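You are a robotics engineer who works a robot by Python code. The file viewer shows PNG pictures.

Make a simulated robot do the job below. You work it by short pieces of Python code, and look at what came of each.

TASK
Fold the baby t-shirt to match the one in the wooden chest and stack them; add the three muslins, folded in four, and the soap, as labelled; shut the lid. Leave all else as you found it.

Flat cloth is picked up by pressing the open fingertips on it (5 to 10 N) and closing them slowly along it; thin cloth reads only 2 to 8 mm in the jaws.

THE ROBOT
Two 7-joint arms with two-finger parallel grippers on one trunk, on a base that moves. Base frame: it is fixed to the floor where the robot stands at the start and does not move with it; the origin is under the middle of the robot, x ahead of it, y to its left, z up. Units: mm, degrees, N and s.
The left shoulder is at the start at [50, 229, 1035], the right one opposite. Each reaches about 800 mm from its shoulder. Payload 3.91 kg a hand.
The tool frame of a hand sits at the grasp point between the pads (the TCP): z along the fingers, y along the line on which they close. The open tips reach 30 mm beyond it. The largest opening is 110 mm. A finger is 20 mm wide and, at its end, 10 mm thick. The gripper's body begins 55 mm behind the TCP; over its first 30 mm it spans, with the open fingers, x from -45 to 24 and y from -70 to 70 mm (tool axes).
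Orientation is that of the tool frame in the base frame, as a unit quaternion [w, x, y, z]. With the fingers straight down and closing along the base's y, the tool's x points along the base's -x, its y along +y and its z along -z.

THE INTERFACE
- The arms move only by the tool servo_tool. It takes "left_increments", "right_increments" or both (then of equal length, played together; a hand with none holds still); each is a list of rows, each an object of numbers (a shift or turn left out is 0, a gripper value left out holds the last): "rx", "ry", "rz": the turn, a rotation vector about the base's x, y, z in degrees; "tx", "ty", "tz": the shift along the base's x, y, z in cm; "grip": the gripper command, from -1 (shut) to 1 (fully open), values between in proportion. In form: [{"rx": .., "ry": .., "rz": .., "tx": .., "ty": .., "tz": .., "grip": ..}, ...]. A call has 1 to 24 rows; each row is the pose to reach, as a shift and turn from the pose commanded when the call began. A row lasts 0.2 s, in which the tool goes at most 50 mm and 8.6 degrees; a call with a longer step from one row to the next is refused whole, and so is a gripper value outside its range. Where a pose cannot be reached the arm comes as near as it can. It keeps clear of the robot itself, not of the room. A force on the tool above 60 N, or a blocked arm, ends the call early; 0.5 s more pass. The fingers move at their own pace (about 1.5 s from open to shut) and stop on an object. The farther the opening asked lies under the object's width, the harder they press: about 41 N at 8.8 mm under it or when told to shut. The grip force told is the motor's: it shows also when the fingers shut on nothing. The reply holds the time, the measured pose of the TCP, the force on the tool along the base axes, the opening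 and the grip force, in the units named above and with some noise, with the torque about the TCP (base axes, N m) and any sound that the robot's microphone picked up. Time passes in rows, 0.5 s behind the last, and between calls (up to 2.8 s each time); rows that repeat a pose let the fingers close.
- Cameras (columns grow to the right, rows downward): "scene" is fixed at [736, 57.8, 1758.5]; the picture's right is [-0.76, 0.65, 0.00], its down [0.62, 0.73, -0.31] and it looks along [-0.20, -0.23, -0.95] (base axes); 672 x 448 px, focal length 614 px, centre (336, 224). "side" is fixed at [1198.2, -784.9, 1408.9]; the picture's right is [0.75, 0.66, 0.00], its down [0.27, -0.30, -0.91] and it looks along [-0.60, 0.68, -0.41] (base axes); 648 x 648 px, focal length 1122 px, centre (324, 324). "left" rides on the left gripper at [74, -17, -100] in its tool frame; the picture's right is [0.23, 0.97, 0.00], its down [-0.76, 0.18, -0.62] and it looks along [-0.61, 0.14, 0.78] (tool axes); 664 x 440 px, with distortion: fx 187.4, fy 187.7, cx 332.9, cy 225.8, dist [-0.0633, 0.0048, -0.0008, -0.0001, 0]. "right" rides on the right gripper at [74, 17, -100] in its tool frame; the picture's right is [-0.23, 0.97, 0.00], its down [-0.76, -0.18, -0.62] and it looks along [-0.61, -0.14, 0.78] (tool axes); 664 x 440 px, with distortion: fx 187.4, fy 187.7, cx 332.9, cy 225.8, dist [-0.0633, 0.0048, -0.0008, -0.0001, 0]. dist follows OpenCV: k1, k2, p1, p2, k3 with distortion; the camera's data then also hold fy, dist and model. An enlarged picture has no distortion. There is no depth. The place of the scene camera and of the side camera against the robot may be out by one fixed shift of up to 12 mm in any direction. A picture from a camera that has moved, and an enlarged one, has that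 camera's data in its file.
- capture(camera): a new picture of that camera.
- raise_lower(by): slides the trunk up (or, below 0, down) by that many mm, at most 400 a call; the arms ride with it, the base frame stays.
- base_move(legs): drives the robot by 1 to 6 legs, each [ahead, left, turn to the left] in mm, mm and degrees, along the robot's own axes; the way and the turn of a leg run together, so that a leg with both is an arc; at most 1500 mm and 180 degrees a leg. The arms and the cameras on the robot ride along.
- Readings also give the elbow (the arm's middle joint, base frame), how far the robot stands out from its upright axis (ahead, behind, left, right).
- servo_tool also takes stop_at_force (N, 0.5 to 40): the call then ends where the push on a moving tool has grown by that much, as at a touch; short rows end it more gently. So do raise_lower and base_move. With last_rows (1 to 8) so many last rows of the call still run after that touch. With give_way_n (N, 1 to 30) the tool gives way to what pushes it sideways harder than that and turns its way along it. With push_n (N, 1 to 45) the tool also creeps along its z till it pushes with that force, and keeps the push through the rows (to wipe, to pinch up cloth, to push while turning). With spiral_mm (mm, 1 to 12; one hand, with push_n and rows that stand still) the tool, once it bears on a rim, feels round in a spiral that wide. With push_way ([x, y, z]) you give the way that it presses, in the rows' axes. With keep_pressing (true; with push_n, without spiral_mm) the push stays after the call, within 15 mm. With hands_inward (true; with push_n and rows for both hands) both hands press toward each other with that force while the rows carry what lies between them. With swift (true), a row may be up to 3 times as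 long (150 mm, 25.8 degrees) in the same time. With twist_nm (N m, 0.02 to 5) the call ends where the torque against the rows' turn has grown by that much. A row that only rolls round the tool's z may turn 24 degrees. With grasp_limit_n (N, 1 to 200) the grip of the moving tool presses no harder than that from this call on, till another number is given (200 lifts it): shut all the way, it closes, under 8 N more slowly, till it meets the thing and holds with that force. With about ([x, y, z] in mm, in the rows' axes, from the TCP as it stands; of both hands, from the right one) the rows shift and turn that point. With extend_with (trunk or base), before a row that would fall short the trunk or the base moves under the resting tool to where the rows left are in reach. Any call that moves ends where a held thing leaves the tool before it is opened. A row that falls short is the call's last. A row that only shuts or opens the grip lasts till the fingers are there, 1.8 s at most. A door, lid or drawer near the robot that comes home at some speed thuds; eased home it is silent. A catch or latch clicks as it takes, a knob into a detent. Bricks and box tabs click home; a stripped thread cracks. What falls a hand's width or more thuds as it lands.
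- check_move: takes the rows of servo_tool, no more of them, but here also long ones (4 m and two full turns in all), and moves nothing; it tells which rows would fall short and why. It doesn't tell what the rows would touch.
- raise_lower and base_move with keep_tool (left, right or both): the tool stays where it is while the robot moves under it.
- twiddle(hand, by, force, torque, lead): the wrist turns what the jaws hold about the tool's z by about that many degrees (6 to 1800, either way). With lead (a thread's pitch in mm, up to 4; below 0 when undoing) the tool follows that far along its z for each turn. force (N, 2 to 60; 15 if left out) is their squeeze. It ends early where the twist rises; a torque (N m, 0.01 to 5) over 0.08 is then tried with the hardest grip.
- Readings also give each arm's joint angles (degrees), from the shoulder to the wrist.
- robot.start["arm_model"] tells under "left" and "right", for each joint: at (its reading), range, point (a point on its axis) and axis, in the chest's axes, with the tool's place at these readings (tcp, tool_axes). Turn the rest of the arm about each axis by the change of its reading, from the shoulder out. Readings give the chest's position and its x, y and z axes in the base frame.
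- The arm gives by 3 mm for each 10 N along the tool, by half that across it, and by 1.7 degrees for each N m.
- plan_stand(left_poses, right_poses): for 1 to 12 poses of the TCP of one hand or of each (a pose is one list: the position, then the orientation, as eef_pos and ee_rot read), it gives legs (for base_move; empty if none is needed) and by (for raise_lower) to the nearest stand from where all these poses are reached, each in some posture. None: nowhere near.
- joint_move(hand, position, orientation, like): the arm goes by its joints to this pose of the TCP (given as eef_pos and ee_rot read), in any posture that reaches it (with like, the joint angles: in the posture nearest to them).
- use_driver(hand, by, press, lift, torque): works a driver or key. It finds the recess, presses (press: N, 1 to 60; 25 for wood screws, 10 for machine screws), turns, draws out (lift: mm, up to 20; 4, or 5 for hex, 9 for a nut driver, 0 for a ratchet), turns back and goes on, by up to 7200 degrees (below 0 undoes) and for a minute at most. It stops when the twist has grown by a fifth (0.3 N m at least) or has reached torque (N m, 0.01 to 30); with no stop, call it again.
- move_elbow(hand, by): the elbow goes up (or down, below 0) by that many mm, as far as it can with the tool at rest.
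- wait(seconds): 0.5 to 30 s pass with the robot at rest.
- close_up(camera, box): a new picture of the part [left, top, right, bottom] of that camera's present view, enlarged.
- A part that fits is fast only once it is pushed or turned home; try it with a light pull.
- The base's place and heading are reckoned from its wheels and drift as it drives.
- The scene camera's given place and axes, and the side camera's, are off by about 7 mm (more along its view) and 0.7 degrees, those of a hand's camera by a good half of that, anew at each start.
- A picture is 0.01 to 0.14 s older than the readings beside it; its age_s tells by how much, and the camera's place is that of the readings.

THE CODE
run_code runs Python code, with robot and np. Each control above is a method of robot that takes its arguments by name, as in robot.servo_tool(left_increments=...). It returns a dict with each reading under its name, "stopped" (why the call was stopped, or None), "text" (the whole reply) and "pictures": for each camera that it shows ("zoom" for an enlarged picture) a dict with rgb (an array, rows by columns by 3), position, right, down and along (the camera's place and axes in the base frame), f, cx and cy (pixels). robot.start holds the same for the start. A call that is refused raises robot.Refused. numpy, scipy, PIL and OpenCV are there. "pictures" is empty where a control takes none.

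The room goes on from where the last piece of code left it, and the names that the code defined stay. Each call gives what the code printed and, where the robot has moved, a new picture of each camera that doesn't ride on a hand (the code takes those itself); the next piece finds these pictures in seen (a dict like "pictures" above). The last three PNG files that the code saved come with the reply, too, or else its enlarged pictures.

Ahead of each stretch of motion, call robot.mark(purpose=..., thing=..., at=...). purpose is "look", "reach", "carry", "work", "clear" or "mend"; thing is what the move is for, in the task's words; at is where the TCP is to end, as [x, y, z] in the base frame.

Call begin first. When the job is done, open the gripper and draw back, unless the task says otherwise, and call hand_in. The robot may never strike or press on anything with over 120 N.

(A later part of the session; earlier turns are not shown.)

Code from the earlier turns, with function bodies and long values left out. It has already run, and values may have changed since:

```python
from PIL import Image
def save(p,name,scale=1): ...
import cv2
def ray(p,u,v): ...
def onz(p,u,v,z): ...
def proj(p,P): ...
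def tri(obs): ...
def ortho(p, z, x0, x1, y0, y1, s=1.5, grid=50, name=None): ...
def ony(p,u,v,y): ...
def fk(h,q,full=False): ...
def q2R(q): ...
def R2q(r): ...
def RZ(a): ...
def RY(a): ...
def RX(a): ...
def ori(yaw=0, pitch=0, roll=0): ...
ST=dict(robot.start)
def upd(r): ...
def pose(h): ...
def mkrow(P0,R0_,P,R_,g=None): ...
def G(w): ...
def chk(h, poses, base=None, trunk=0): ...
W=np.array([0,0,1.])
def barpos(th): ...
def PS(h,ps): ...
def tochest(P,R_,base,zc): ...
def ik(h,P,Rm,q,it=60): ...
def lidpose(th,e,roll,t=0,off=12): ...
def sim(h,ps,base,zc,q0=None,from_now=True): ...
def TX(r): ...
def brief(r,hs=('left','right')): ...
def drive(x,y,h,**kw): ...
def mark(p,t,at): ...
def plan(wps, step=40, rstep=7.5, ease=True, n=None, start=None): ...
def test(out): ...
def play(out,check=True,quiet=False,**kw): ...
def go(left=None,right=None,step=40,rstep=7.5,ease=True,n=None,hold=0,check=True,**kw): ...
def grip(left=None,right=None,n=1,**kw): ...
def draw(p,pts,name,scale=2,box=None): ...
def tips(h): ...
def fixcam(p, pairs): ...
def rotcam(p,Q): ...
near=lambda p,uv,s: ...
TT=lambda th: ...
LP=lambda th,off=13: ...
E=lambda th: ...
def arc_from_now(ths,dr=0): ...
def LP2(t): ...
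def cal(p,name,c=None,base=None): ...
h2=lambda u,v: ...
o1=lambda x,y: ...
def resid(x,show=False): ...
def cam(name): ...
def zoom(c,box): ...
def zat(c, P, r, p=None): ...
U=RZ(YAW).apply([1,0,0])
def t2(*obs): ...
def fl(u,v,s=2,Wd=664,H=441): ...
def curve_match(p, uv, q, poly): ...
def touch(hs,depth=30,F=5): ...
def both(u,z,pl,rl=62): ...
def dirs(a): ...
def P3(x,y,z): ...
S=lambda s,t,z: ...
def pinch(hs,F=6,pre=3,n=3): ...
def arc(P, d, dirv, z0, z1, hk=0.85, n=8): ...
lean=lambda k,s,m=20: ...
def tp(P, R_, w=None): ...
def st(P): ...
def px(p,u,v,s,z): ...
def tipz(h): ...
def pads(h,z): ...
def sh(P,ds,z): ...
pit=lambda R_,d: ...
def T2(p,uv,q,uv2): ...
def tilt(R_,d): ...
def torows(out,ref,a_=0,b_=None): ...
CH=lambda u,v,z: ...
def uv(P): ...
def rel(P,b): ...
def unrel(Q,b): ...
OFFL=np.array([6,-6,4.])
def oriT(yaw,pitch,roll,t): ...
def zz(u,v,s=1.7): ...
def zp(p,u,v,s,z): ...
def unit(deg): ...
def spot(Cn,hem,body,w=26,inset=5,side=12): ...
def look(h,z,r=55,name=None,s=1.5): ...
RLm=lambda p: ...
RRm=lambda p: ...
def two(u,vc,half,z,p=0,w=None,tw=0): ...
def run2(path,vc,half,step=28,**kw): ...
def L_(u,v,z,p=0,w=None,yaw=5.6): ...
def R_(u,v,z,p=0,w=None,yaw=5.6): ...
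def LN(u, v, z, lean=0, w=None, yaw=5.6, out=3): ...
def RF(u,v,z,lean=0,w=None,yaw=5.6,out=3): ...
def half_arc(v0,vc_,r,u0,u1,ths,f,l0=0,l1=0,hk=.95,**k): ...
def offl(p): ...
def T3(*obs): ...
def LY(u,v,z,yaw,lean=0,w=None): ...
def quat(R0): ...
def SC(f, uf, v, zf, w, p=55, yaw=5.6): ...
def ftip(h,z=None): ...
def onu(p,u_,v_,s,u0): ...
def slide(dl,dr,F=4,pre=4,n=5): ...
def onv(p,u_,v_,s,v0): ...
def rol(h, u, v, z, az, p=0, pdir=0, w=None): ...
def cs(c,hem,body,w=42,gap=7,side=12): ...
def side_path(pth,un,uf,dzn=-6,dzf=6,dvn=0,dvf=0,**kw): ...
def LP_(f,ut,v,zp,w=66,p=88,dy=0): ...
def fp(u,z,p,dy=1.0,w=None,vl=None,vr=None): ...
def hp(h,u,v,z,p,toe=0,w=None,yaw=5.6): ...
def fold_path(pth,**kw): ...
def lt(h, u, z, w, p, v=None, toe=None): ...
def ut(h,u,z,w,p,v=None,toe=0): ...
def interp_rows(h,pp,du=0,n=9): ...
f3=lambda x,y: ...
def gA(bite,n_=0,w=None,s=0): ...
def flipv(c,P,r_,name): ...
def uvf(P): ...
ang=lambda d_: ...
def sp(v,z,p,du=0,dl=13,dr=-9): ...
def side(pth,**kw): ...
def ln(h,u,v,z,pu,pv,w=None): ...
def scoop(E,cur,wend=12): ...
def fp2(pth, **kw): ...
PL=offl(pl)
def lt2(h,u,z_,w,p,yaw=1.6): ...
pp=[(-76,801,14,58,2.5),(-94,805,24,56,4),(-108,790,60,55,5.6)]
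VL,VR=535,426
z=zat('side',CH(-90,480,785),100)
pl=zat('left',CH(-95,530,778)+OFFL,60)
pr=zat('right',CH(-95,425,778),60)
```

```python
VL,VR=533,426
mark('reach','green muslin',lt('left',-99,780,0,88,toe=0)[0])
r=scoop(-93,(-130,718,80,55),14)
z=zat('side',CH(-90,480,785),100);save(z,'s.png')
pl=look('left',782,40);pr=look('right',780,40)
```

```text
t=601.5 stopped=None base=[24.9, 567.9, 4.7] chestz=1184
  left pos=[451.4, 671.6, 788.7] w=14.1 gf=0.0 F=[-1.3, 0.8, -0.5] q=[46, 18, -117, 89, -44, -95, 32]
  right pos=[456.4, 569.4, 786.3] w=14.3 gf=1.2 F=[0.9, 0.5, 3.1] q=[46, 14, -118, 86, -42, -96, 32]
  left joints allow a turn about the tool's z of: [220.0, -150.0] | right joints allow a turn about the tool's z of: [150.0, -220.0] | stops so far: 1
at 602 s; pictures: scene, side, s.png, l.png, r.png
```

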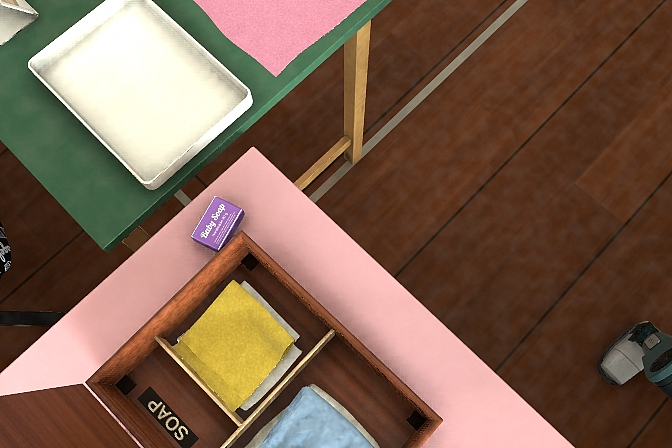

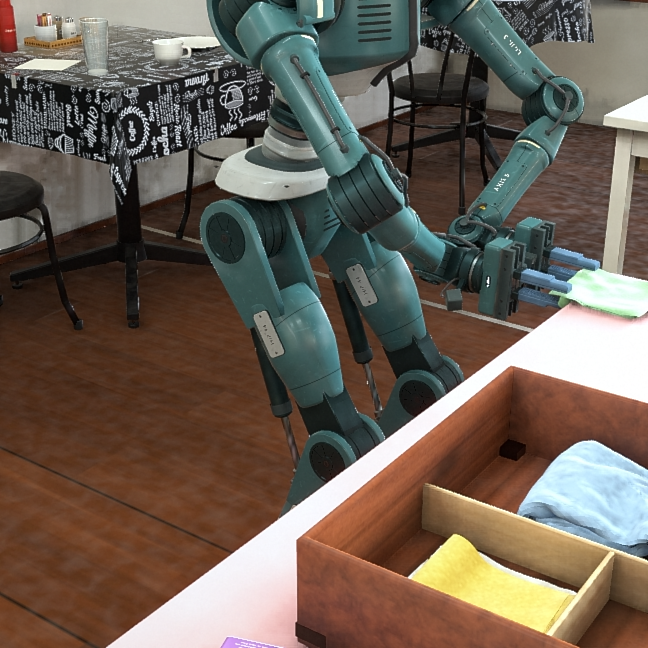

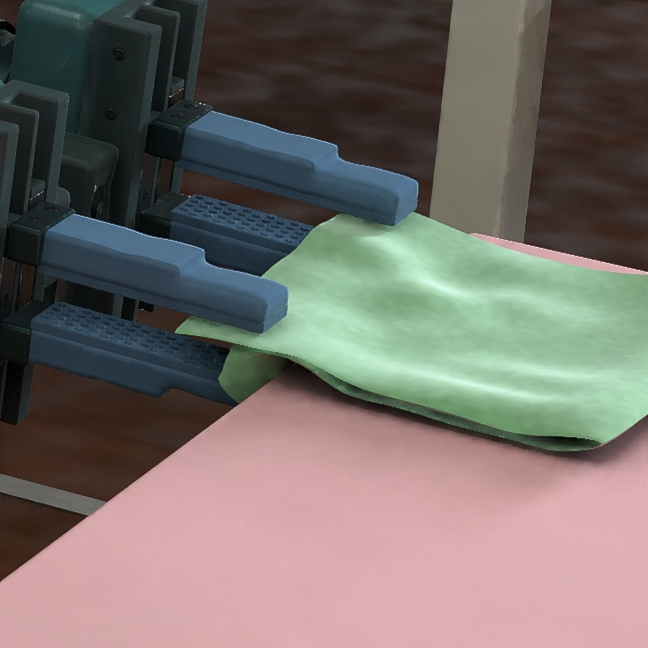

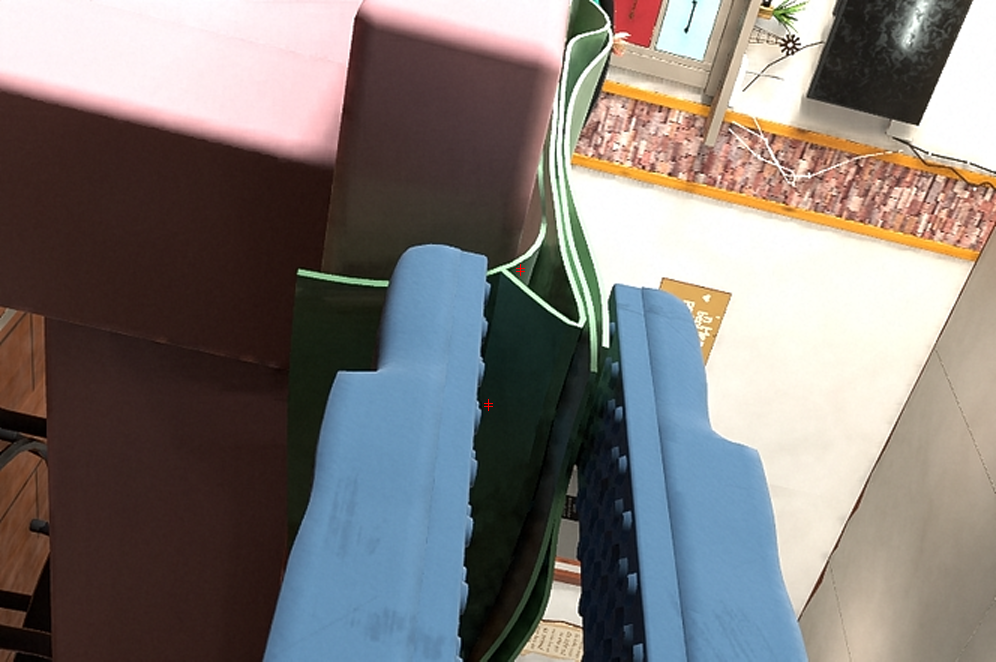

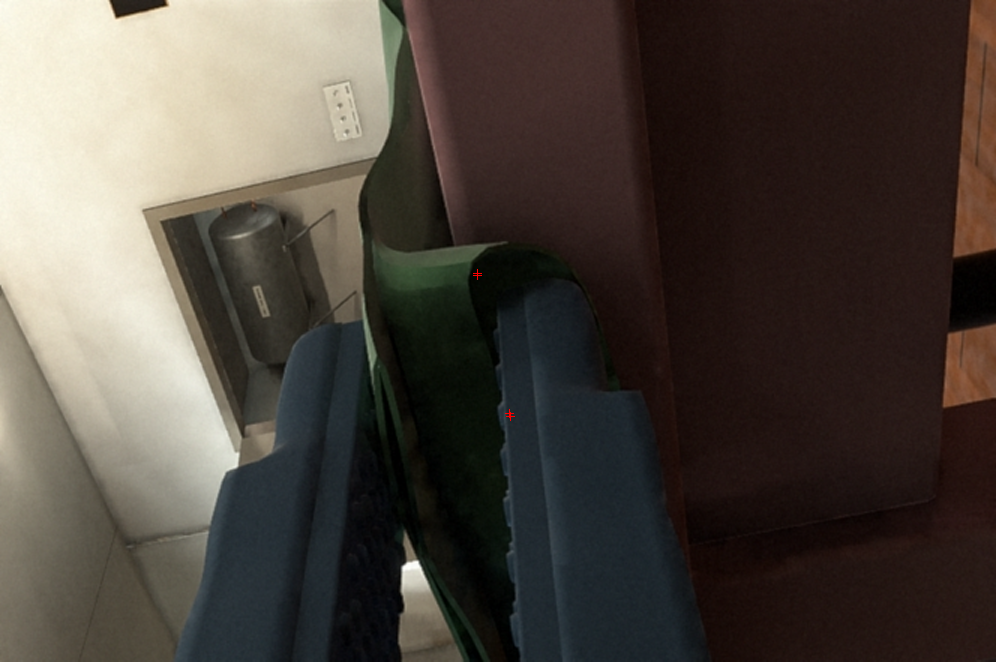

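```python
mark('mend','green muslin',ut('left',-50,782,80,55)[0])
pp=[(-106,776,24,86),(-116,763,44,78),(-127,738,68,65)]
Lw=[lt('left',*q,toe=0) for q in pp]+[ut('left',-84,792,80,55),ut('left',-82,783,80,55)]
Rw=[lt('right',*q,toe=0) for q in pp]+[ut('right',-84,793,80,55),ut('right',-83,784.5,80,55)]
r=go(left=Lw,right=Rw,step=12,rstep=6)
pl0=zat('left',CH(-95,530,778)+OFFL,50);save(pl0,'a.png',1.5)
r=slide(34*U,34*U,F=5,pre=2,n=5)
print([uv(q-OFFL) for q in ftip('left')],[uv(q) for q in ftip('right')])
pl=zat('left',CH(-70,530,782)+OFFL,55);pr=zat('right',CH(-70,425,782),55)
save(pl,'l.png',1.5);save(pr,'r.png',1.5)
```

```text
t=603.7 stopped=None base=[24.9, 567.9, 4.7] chestz=1183
  left pos=[451.2, 670.6, 771.6] w=79.6 gf=0.0 F=[-1.2, 0.1, 0.3] q=[51, 24, -108, 102, -11, -81, 18]
  right pos=[454.4, 570.7, 768.5] w=80.0 gf=0.2 F=[0.4, -0.5, 2.3] q=[51, 20, -108, 100, -10, -82, 18]
  left joints allow a turn about the tool's z of: [190.0, -150.0] | right joints allow a turn about the tool's z of: [170.0, -230.0] | stops so far: 1
t=606.0 stopped=None base=[24.9, 567.9, 4.7] chestz=1183
  left pos=[484.3, 673.3, 770.2] w=79.8 gf=1.7 F=[-2.3, 1.1, 4.5] q=[53, 23, -106, 97, -9, -76, 17]
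  right pos=[487.2, 573.8, 767.5] w=80.2 gf=0.6 F=[-0.4, -0.6, 4.0] q=[52, 19, -106, 95, -8, -77, 16]
  left joints allow a turn about the tool's z of: [220.0, -150.0] | right joints allow a turn about the tool's z of: [150.0, -190.0] | stops so far: 1
[(-49, 542, 782), (-49, 522, 782)] [(-50, 417, 783), (-50, 437, 783)]
at 606 s; pictures: scene, side, a.png, l.png, r.png
```

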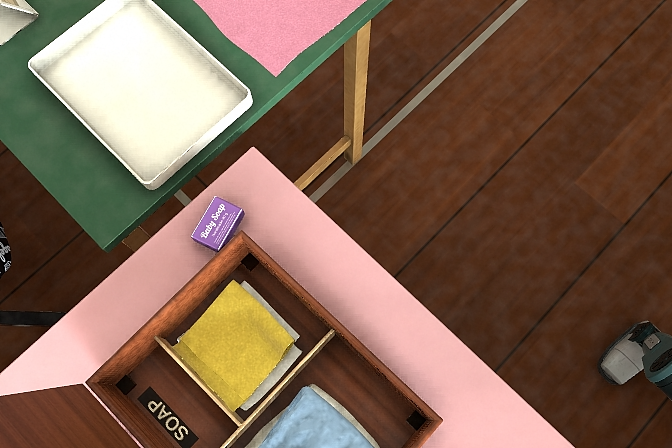

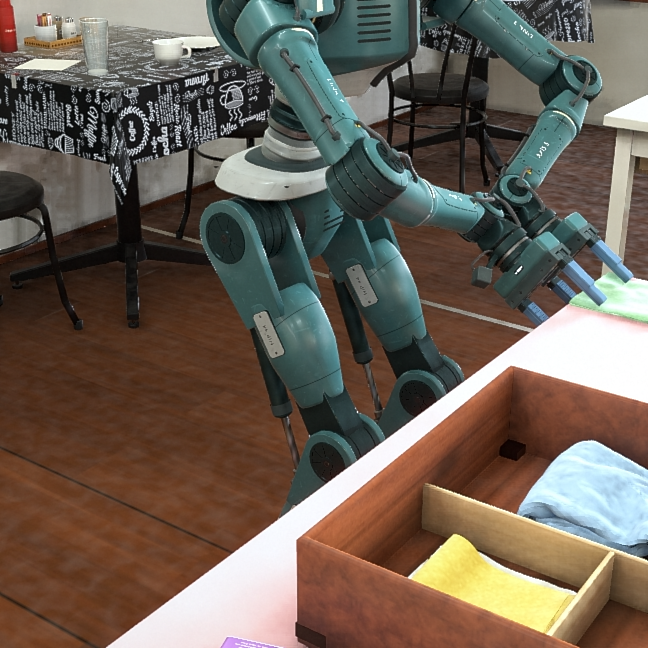

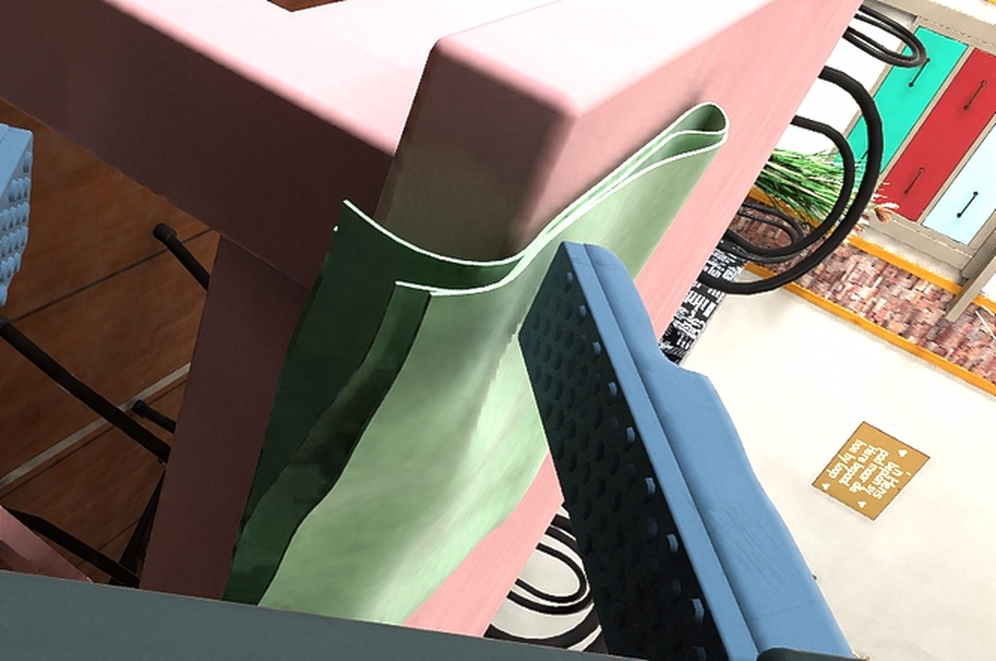

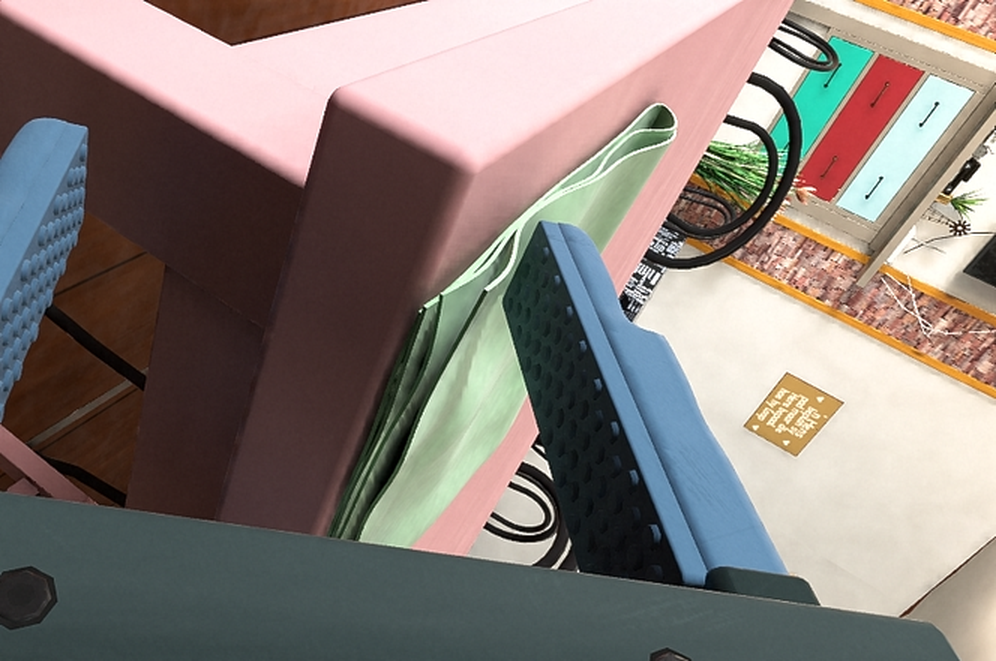

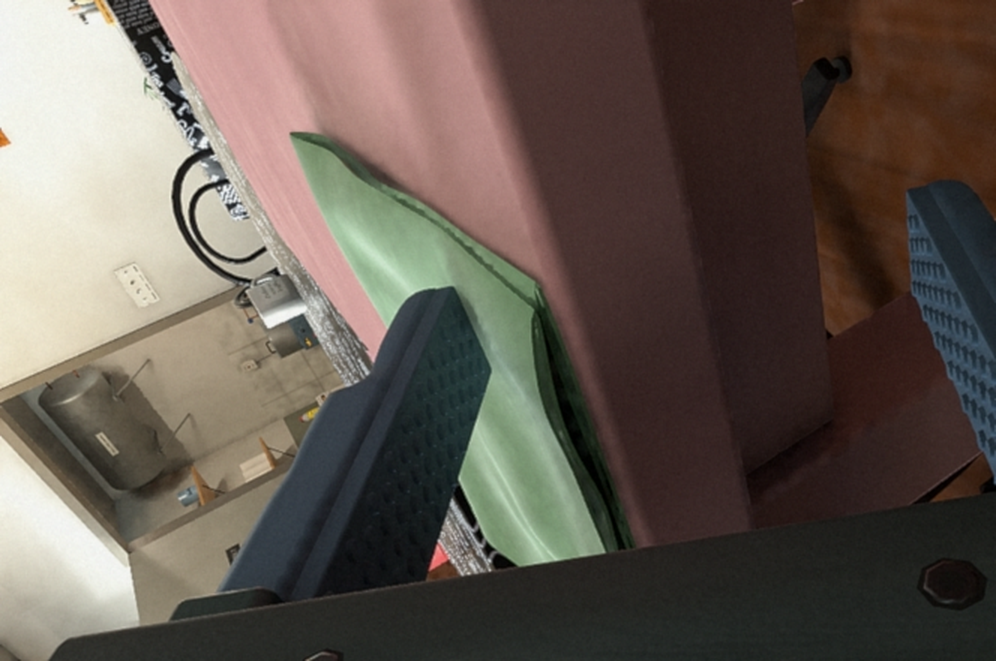

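```python
print('apron/leg',T3((offl(pl0),222,234,1.5),(offl(pl),165,263,1.5)))
print('table corner',T3((offl(pl0),575,113,1.5),(offl(pl),474,170,1.5)),T3((offl(pl0),439,40,1.5),(offl(pl),333,90,1.5)))
PL=offl(pl)
print('hems L',uv(px(PL,421,308,1.5,781)),uv(px(PL,440,293,1.5,783)),onv(PL,487,290,1.5,548),onv(PL,421,308,1.5,548))
print('hem R',onv(pr,540,290,1.5,414),uv(px(pr,540,290,1.5,783)),'edge',uv(px(pr,515,170,1.5,779)),uv(px(pr,657,100,1.5,759)))
```

```text
apron/leg ((np.float64(-60.7), np.float64(495.9), np.float64(707.6)), [0.3, 0.3])
table corner ((np.float64(-86.3), np.float64(563.7), np.float64(776.9)), [0.2, 0.2]) ((np.float64(-88.6), np.float64(565.9), np.float64(754.7)), [0.0, 0.0])
hems L (-100, 549, 781) (-101, 554, 783) (-86, 548, 785) (-98, 548, 780)
hem R (-76, 414, 778) (-93, 405, 783) edge (-89, 391, 779) (-94, 388, 759)
at 606 s; pictures: none, as the robot has not moved
```

```python
EE={'left':-90,'right':-93};ZP={'left':782.5,'right':783.5}
mark('reach','green muslin',lt('left',-95,780,0,88,toe=0)[0])
out={}
for h in EE:
    E=EE[h];u0=-49 if h=='left' else -50
    out[h]=[ut(h,u0-1,790,76,56),ut(h,(u0+E+32)/2,793,64,58),ut(h,E+33,793,52,61),ut(h,E+32,789,44,62),ut(h,E+32,ZP[h]+.5,44,62)]
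r=play(out)
r=slide(-26*U,-26*U,F=5,pre=2,n=4)
cur={h:np.mean([uvf(q-(OFFL if h=='left' else 0)) for q in ftip(h)],0)[0] for h in EE};print(cur,[ftip(h)[0][2] for h in EE])
out={h:[ut(h,cur[h],ZP[h],w,62) for w in (40,36,32,28,24.5,21)] for h in EE}
r=play(out)
z=zat('side',CH(-90,480,785),100);save(z,'s.png')
pl=zat('left',CH(-100,535,778)+OFFL,42);pr=zat('right',CH(-100,422,778),42)
save(pl,'l.png',1.5);save(pr,'r.png',1.5)
```

```text
t=607.4 stopped=None base=[24.9, 567.9, 4.7] chestz=1183
  left pos=[486.3, 674.9, 781.0] w=44.3 gf=1.3 F=[-0.4, 0.9, 3.0] q=[52, 23, -106, 97, -16, -79, 19]
  right pos=[488.2, 573.5, 778.4] w=44.5 gf=0.7 F=[0.3, -0.6, 3.9] q=[51, 19, -107, 95, -16, -80, 19]
  left joints allow a turn about the tool's z of: [220.0, -200.0] | right joints allow a turn about the tool's z of: [150.0, -170.0] | stops so far: 1
t=609.0 stopped=None base=[24.9, 567.9, 4.7] chestz=1183
  left pos=[461.1, 671.6, 780.0] w=44.7 gf=2.7 F=[0.4, 0.9, 5.9] q=[50, 24, -107, 100, -19, -82, 20]
  right pos=[461.9, 571.2, 778.2] w=44.7 gf=1.5 F=[1.3, -0.3, 4.7] q=[49, 20, -108, 99, -18, -83, 19]
  left joints allow a turn about the tool's z of: [230.0, -200.0] | right joints allow a turn about the tool's z of: [150.0, -170.0] | stops so far: 1
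{'left': np.float64(-82.50439935601449), 'right': np.float64(-86.08449444951918)} [np.float64(785.7371257676753), np.float64(783.6257773052884)]
t=610.7 stopped=None base=[24.8, 567.9, 4.7] chestz=1183
  left pos=[465.7, 672.2, 790.7] w=21.2 gf=1.7 F=[-0.8, 1.3, 4.6] q=[51, 24, -106, 102, -18, -82, 19]
  right pos=[466.5, 571.8, 787.9] w=21.0 gf=1.5 F=[0.9, 0.1, 5.4] q=[50, 20, -107, 100, -18, -84, 18]
  left joints allow a turn about the tool's z of: [230.0, -200.0] | right joints allow a turn about the tool's z of: [150.0, -170.0] | stops so far: 1
at 611 s; pictures: scene, side, s.png, l.png, r.png
```

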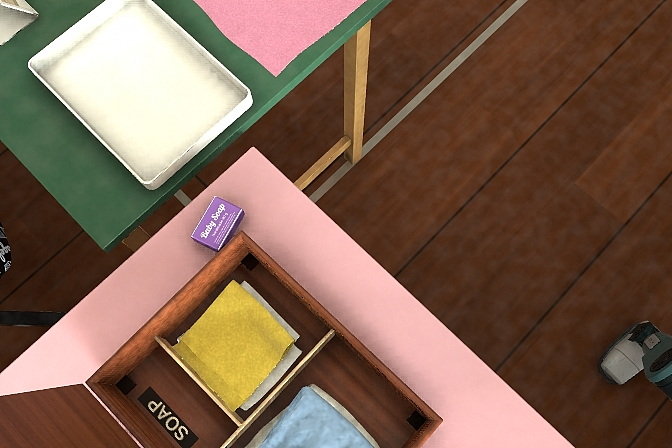

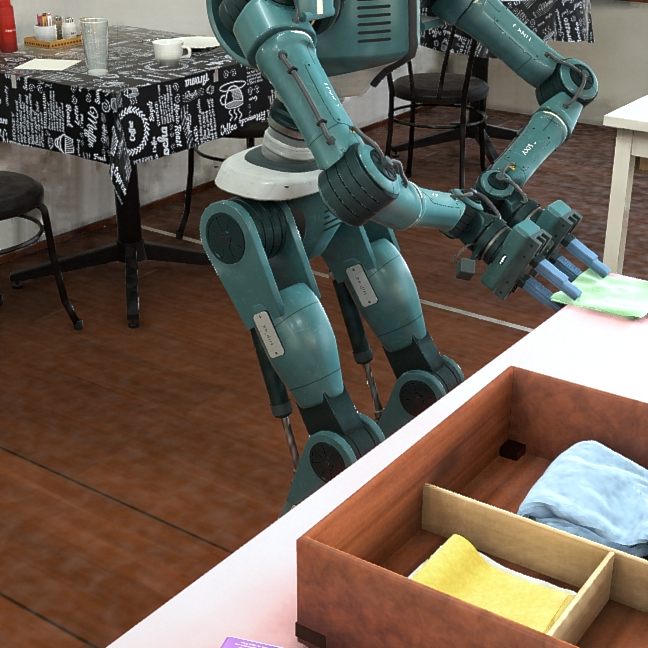

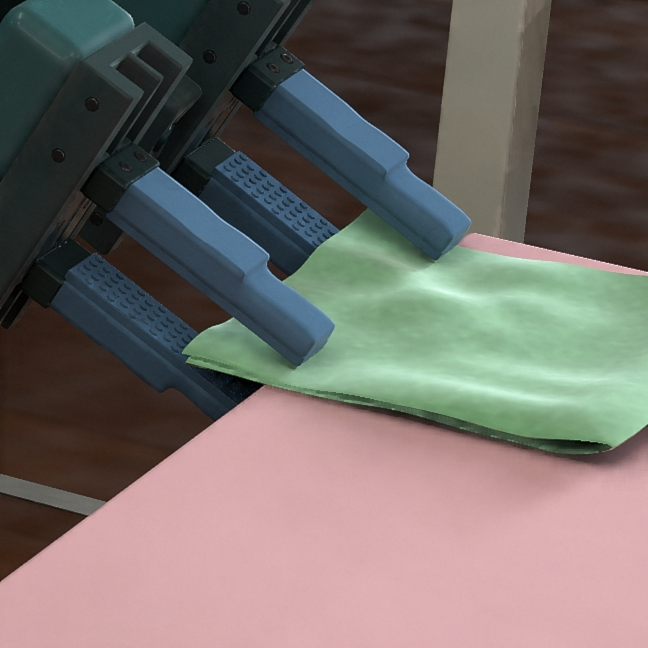

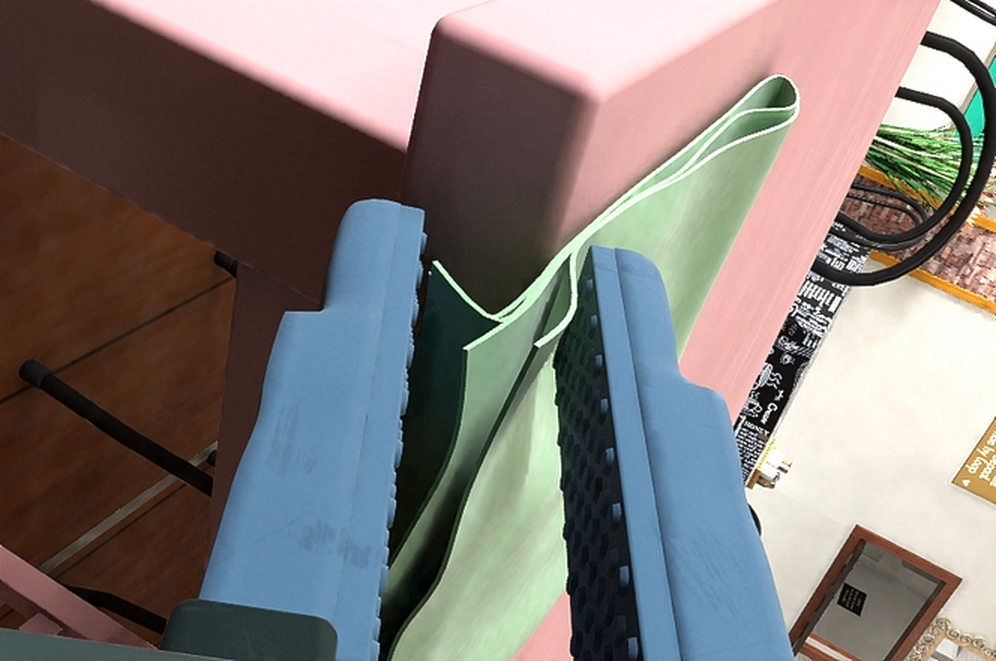

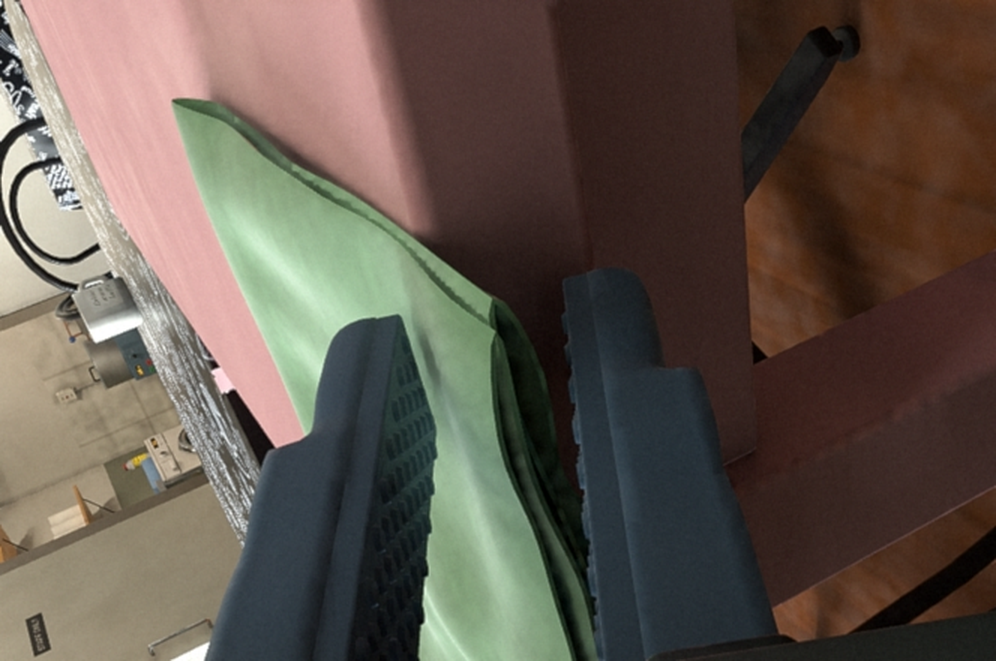

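```python
def bright(p,name,g=0.5,s=1.5):
    im=np.asarray(p['rgb']).astype(float);im=255*(im/255)**g
    Image.fromarray(cv2.resize(im.astype('uint8'),None,fx=s,fy=s,interpolation=cv2.INTER_CUBIC)).save(name)
a=zat('left',CH(-112,515,775)+OFFL,30);bright(a,'l.png')
b=zat('right',CH(-114,450,777),32);bright(b,'r.png')
```

```text
at 611 s; pictures: l.png, r.png
```

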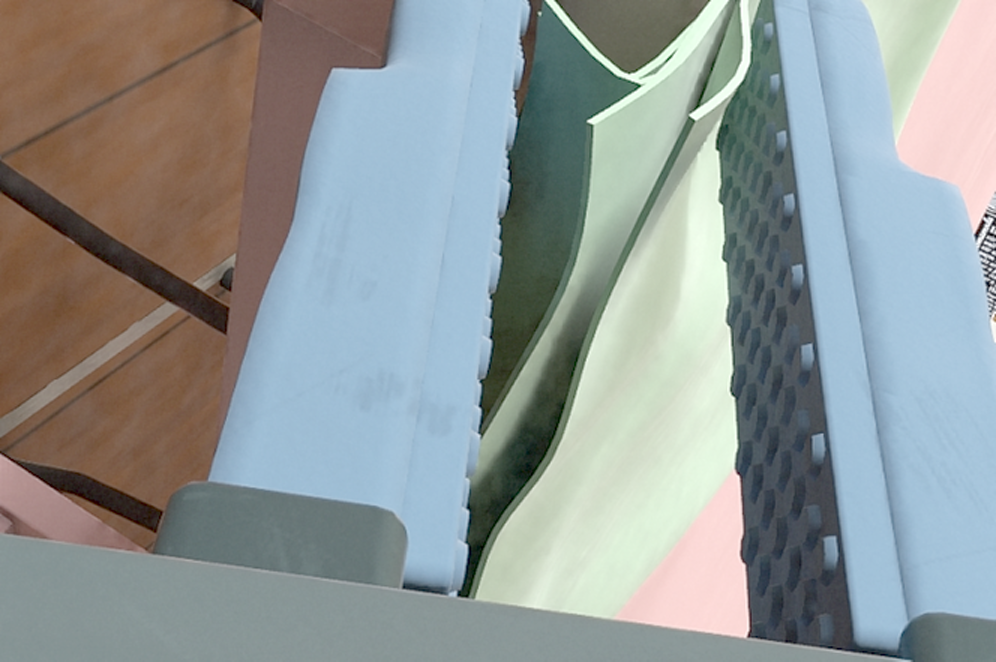

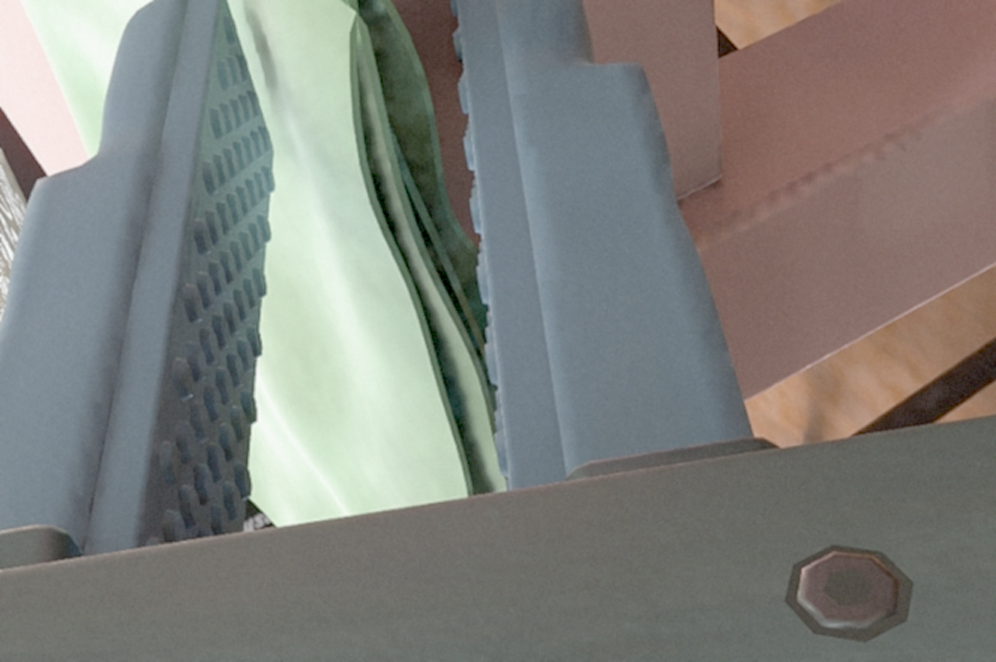

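```python
E=-93
pp=[(E-3.5,767,21,66,426,1),(E-4.5,770,20,72,426,3),(E-5,774,17,79,426,5),(E-5.5,778,13,85,426,7),(E-6,780,8,88,426,8)]
r=play({'right':[lt('right',*q) for q in pp]})
pr=look('right',780,36);bright(pr,'a.png',.6)
r=go(right=[lt('right',E-6,781,0,88,426,8)],n=2,ease=False)
E=-90
pp=[(E-4,763,30,68,533,-2),(E-5,761,38,78,526,-6),(E-6,761,40,86,512,-12),(E-7,762,40,90,496,-18),(E-8,764,38,90,484,-21),(E-8,770,32,90,480,-22),(E-8,777,24,88,480,-22)]
out=plan({'left':[lt('left',*q) for q in pp]},10,5);print(test(out))
r=play(out)
z=zat('side',CH(-90,480,785),80);save(z,'s.png')
pl=zat('left',CH(-108,500,778)+OFFL,45);bright(pl,'l.png',.6)
```

```text
t=612.1 stopped=None base=[24.9, 567.9, 4.7] chestz=1183
  right pos=[457.5, 566.2, 784.1] w=7.6 gf=0.1 F=[1.1, 0.8, 3.1] q=[46, 19, -118, 89, -49, -88, 33]
  right joints allow a turn about the tool's z of: [150.0, -220.0] | stops so far: 1
t=612.7 stopped=None base=[24.9, 567.9, 4.7] chestz=1183
  right pos=[457.7, 566.3, 783.3] w=3.1 gf=32.4 F=[1.1, 0.2, 6.8] q=[46, 19, -118, 88, -49, -88, 34]
  right joints allow a turn about the tool's z of: [150.0, -220.0] | stops so far: 1
every row is in reach
t=615.2 stopped=None base=[24.9, 567.9, 4.7] chestz=1183
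  left pos=[458.7, 630.4, 792.8] w=24.1 gf=0.1 F=[-1.5, 0.4, -0.1] q=[50, 22, -120, 91, -55, -76, 37]
  left joints allow a turn about the tool's z of: [220.0, -140.0] | stops so far: 1
at 615 s; pictures: scene, side, a.png, s.png, l.png
```

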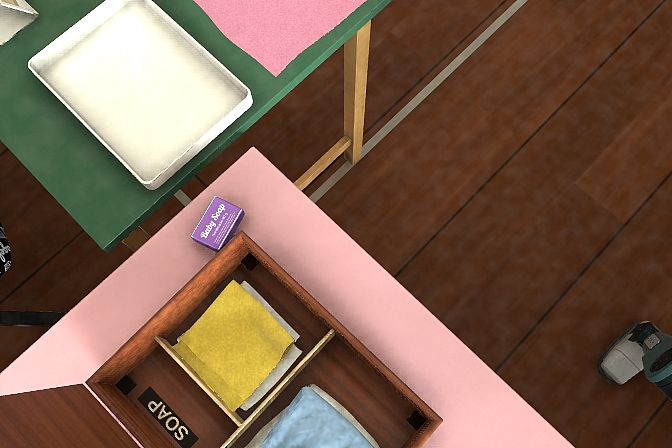

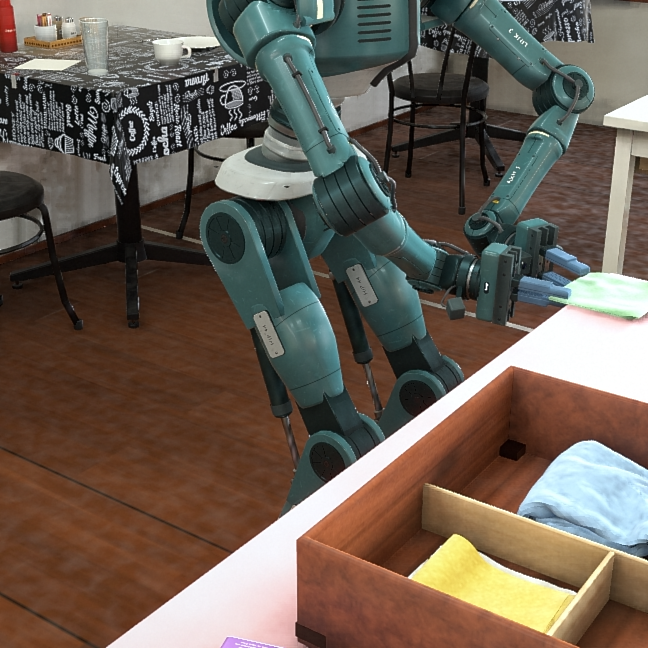

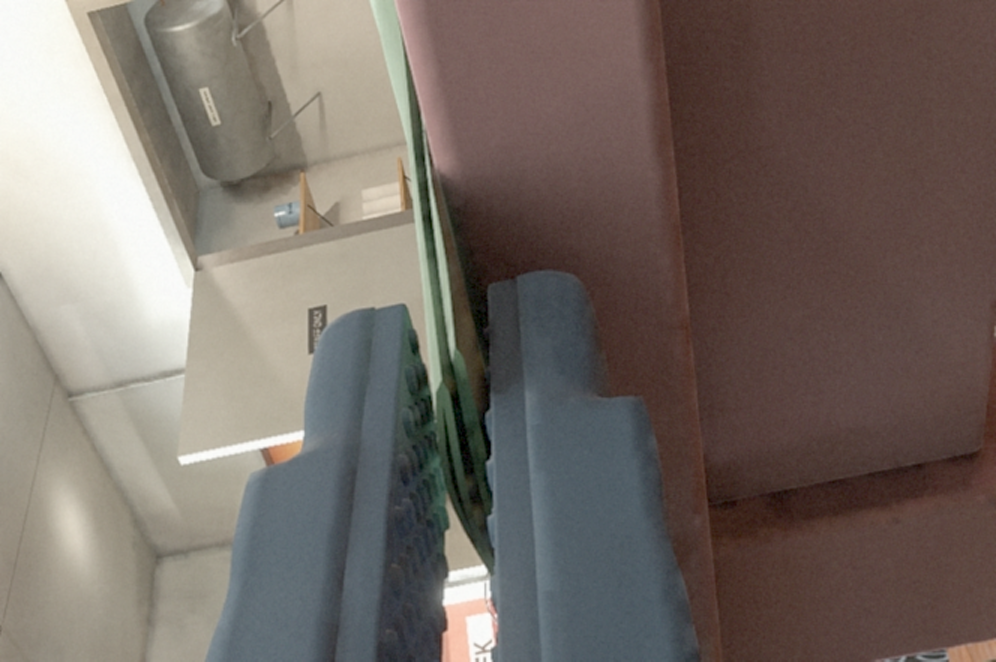

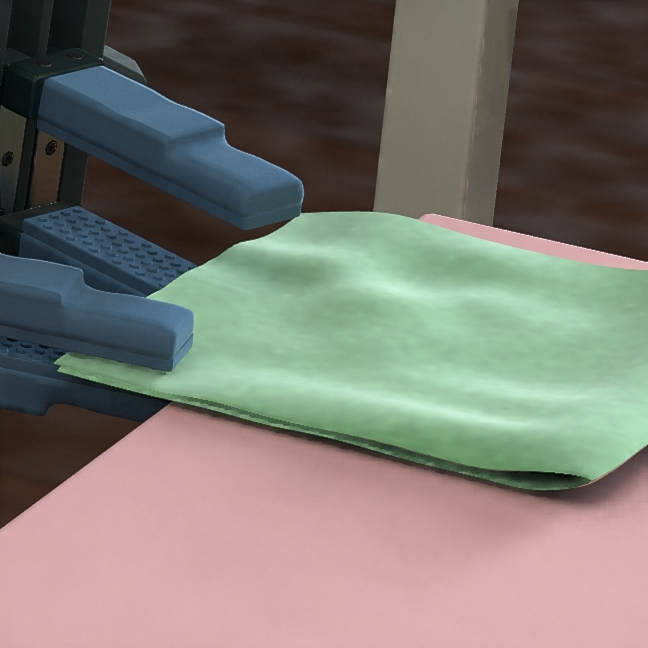

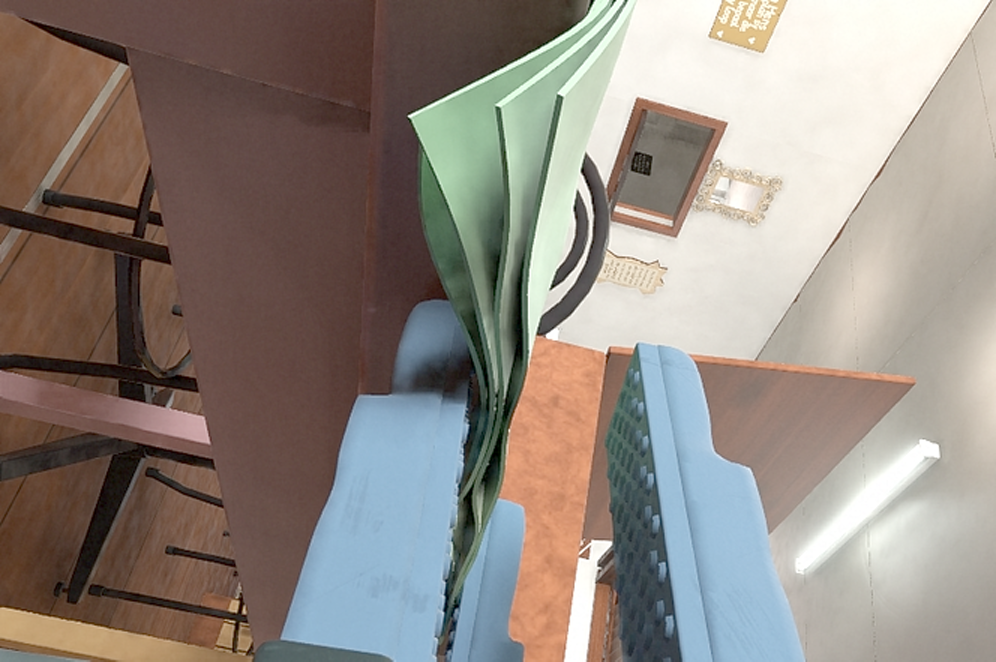

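```python
rows=[lt('left',E-8,777+i,24-17*i/3,88,480,-22) for i in range(1,4)]
for i in range(1,11):
    s=i/10;rows.append(lt('left',E-8+2.5*s,780,7,88,480+54*s,-22+17*s))
r=play({'left':rows})
z=zat('side',CH(-90,480,785),80);save(z,'s.png')
pl=look('left',782,32);bright(pl,'l.png',.7)
```

```text
t=618.3 stopped=None base=[24.9, 567.9, 4.7] chestz=1183
  left pos=[455.0, 674.9, 788.5] w=6.7 gf=0.0 F=[-1.3, 1.1, -0.2] q=[45, 22, -115, 90, -50, -89, 33]
  left joints allow a turn about the tool's z of: [220.0, -150.0] | stops so far: 1
at 618 s; pictures: scene, side, s.png, l.png
```

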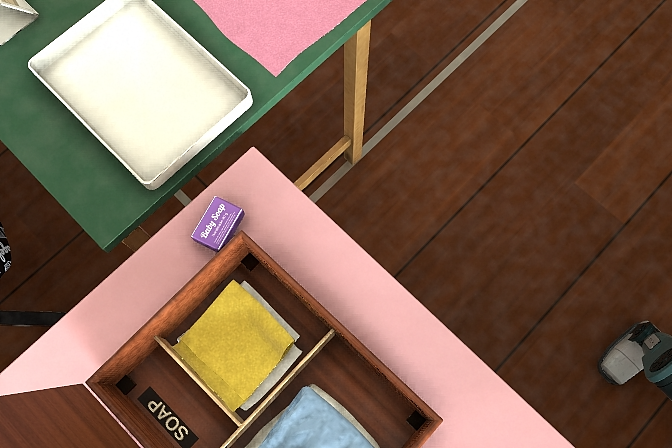

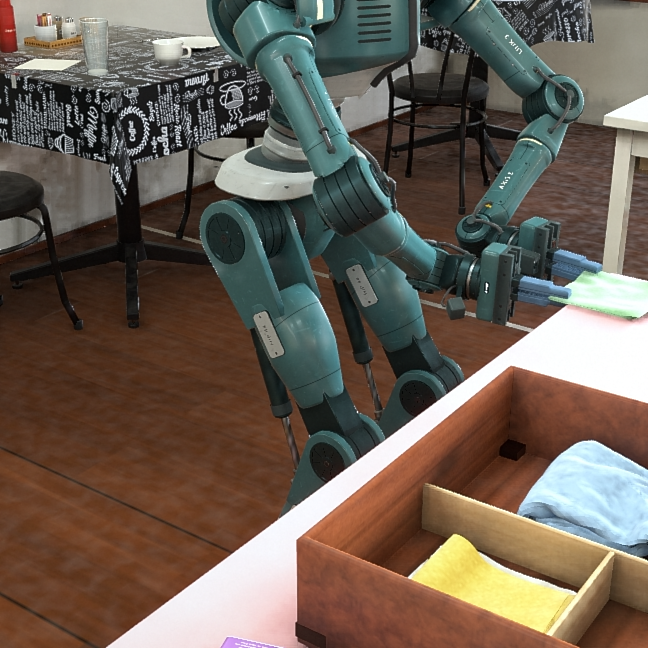

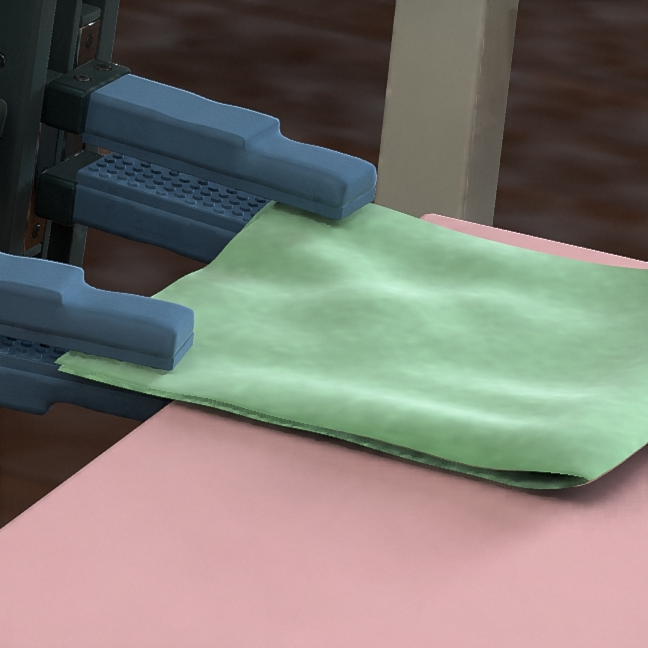

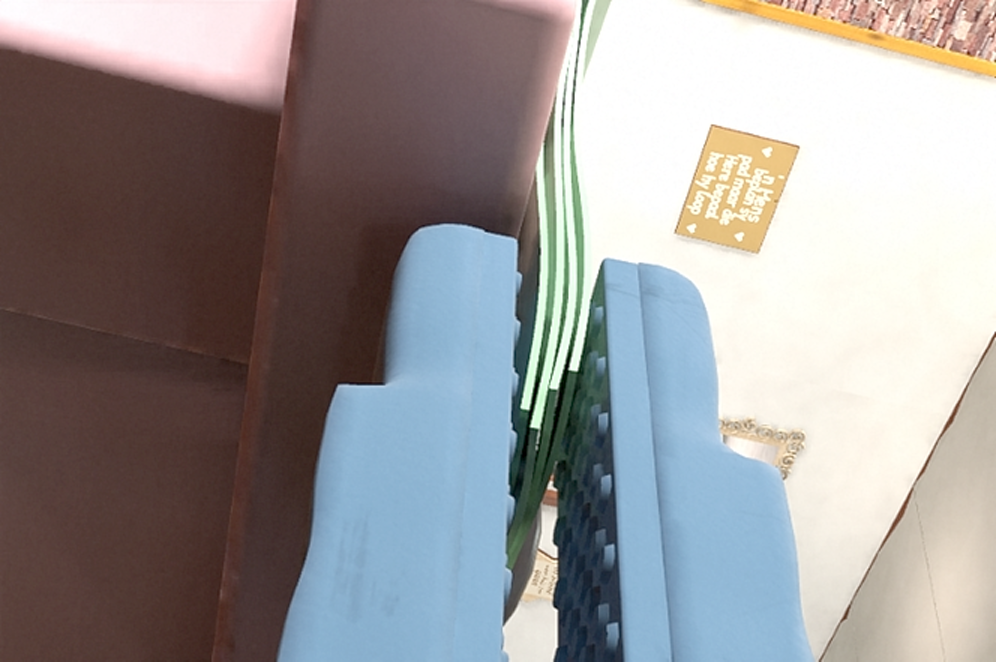

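```python
TOE=[-5,8];VL,VR=534,426
r=go(left=[lt('left',-95.5,782,0,88,534,-5)],n=2,ease=False)
mark('carry','green muslin',hp('left',-157,450,1020,12)[0])
if 2<ST['left_width']<4.5:
    r=fold_path([(-100,800,82,0),(-111,850,58,0),(-127,912,36,-12),(-148,982,20,-50),(-157,1020,12,-84)],step=30)
    z=zat('side',CH(-160,400,965),130);save(z,'s.png')
    ZG=z
    B=CH(-362,-215,0)
    mark('carry','green muslin',hp('left',40,-229,1020,12)[0])
    r=drive(B[0],B[1],5.6)
    print(uv(tipz('left')-OFFL-30*W),uv(tipz('right')-30*W))
    pl=cam('left');pr=cam('right');save(pl,'l.png',1.5);save(pr,'r.png',1.5)
```

```text
t=618.8 stopped=None base=[24.9, 567.9, 4.7] chestz=1183
  left pos=[454.7, 674.7, 787.0] w=3.1 gf=39.2 F=[-1.2, 0.7, 0.0] q=[45, 22, -115, 90, -50, -89, 33]
  left joints allow a turn about the tool's z of: [220.0, -150.0] | stops so far: 1
t=621.9 stopped=None base=[24.8, 567.9, 4.7] chestz=1183
  left pos=[426.1, 587.4, 1053.1] w=3.1 gf=39.4 F=[-0.2, 0.7, -0.1] q=[85, 14, -75, 108, 77, -100, 0]
  right pos=[430.4, 479.1, 1047.9] w=3.1 gf=32.0 F=[0.1, -0.6, -0.2] q=[83, 45, -72, 125, 84, -93, -14]
  left joints allow a turn about the tool's z of: [170.0, -170.0] | right joints allow a turn about the tool's z of: [190.0, -150.0] | stops so far: 1
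t=628.8 stopped=None base=[291.7, -74.2, 6.1] chestz=1183
  left pos=[691.6, -49.5, 1052.3] w=3.1 gf=38.6 F=[-0.5, 0.4, 0.2] q=[85, 14, -75, 108, 77, -100, 0]
  right pos=[698.1, -158.0, 1048.2] w=3.1 gf=32.5 F=[0.2, -0.7, -0.2] q=[83, 45, -72, 125, 84, -93, -14]
  stops so far: 1
(46, -210, 1019) (47, -318, 1019)
at 629 s; pictures: scene, side, s.png, l.png, r.png
```

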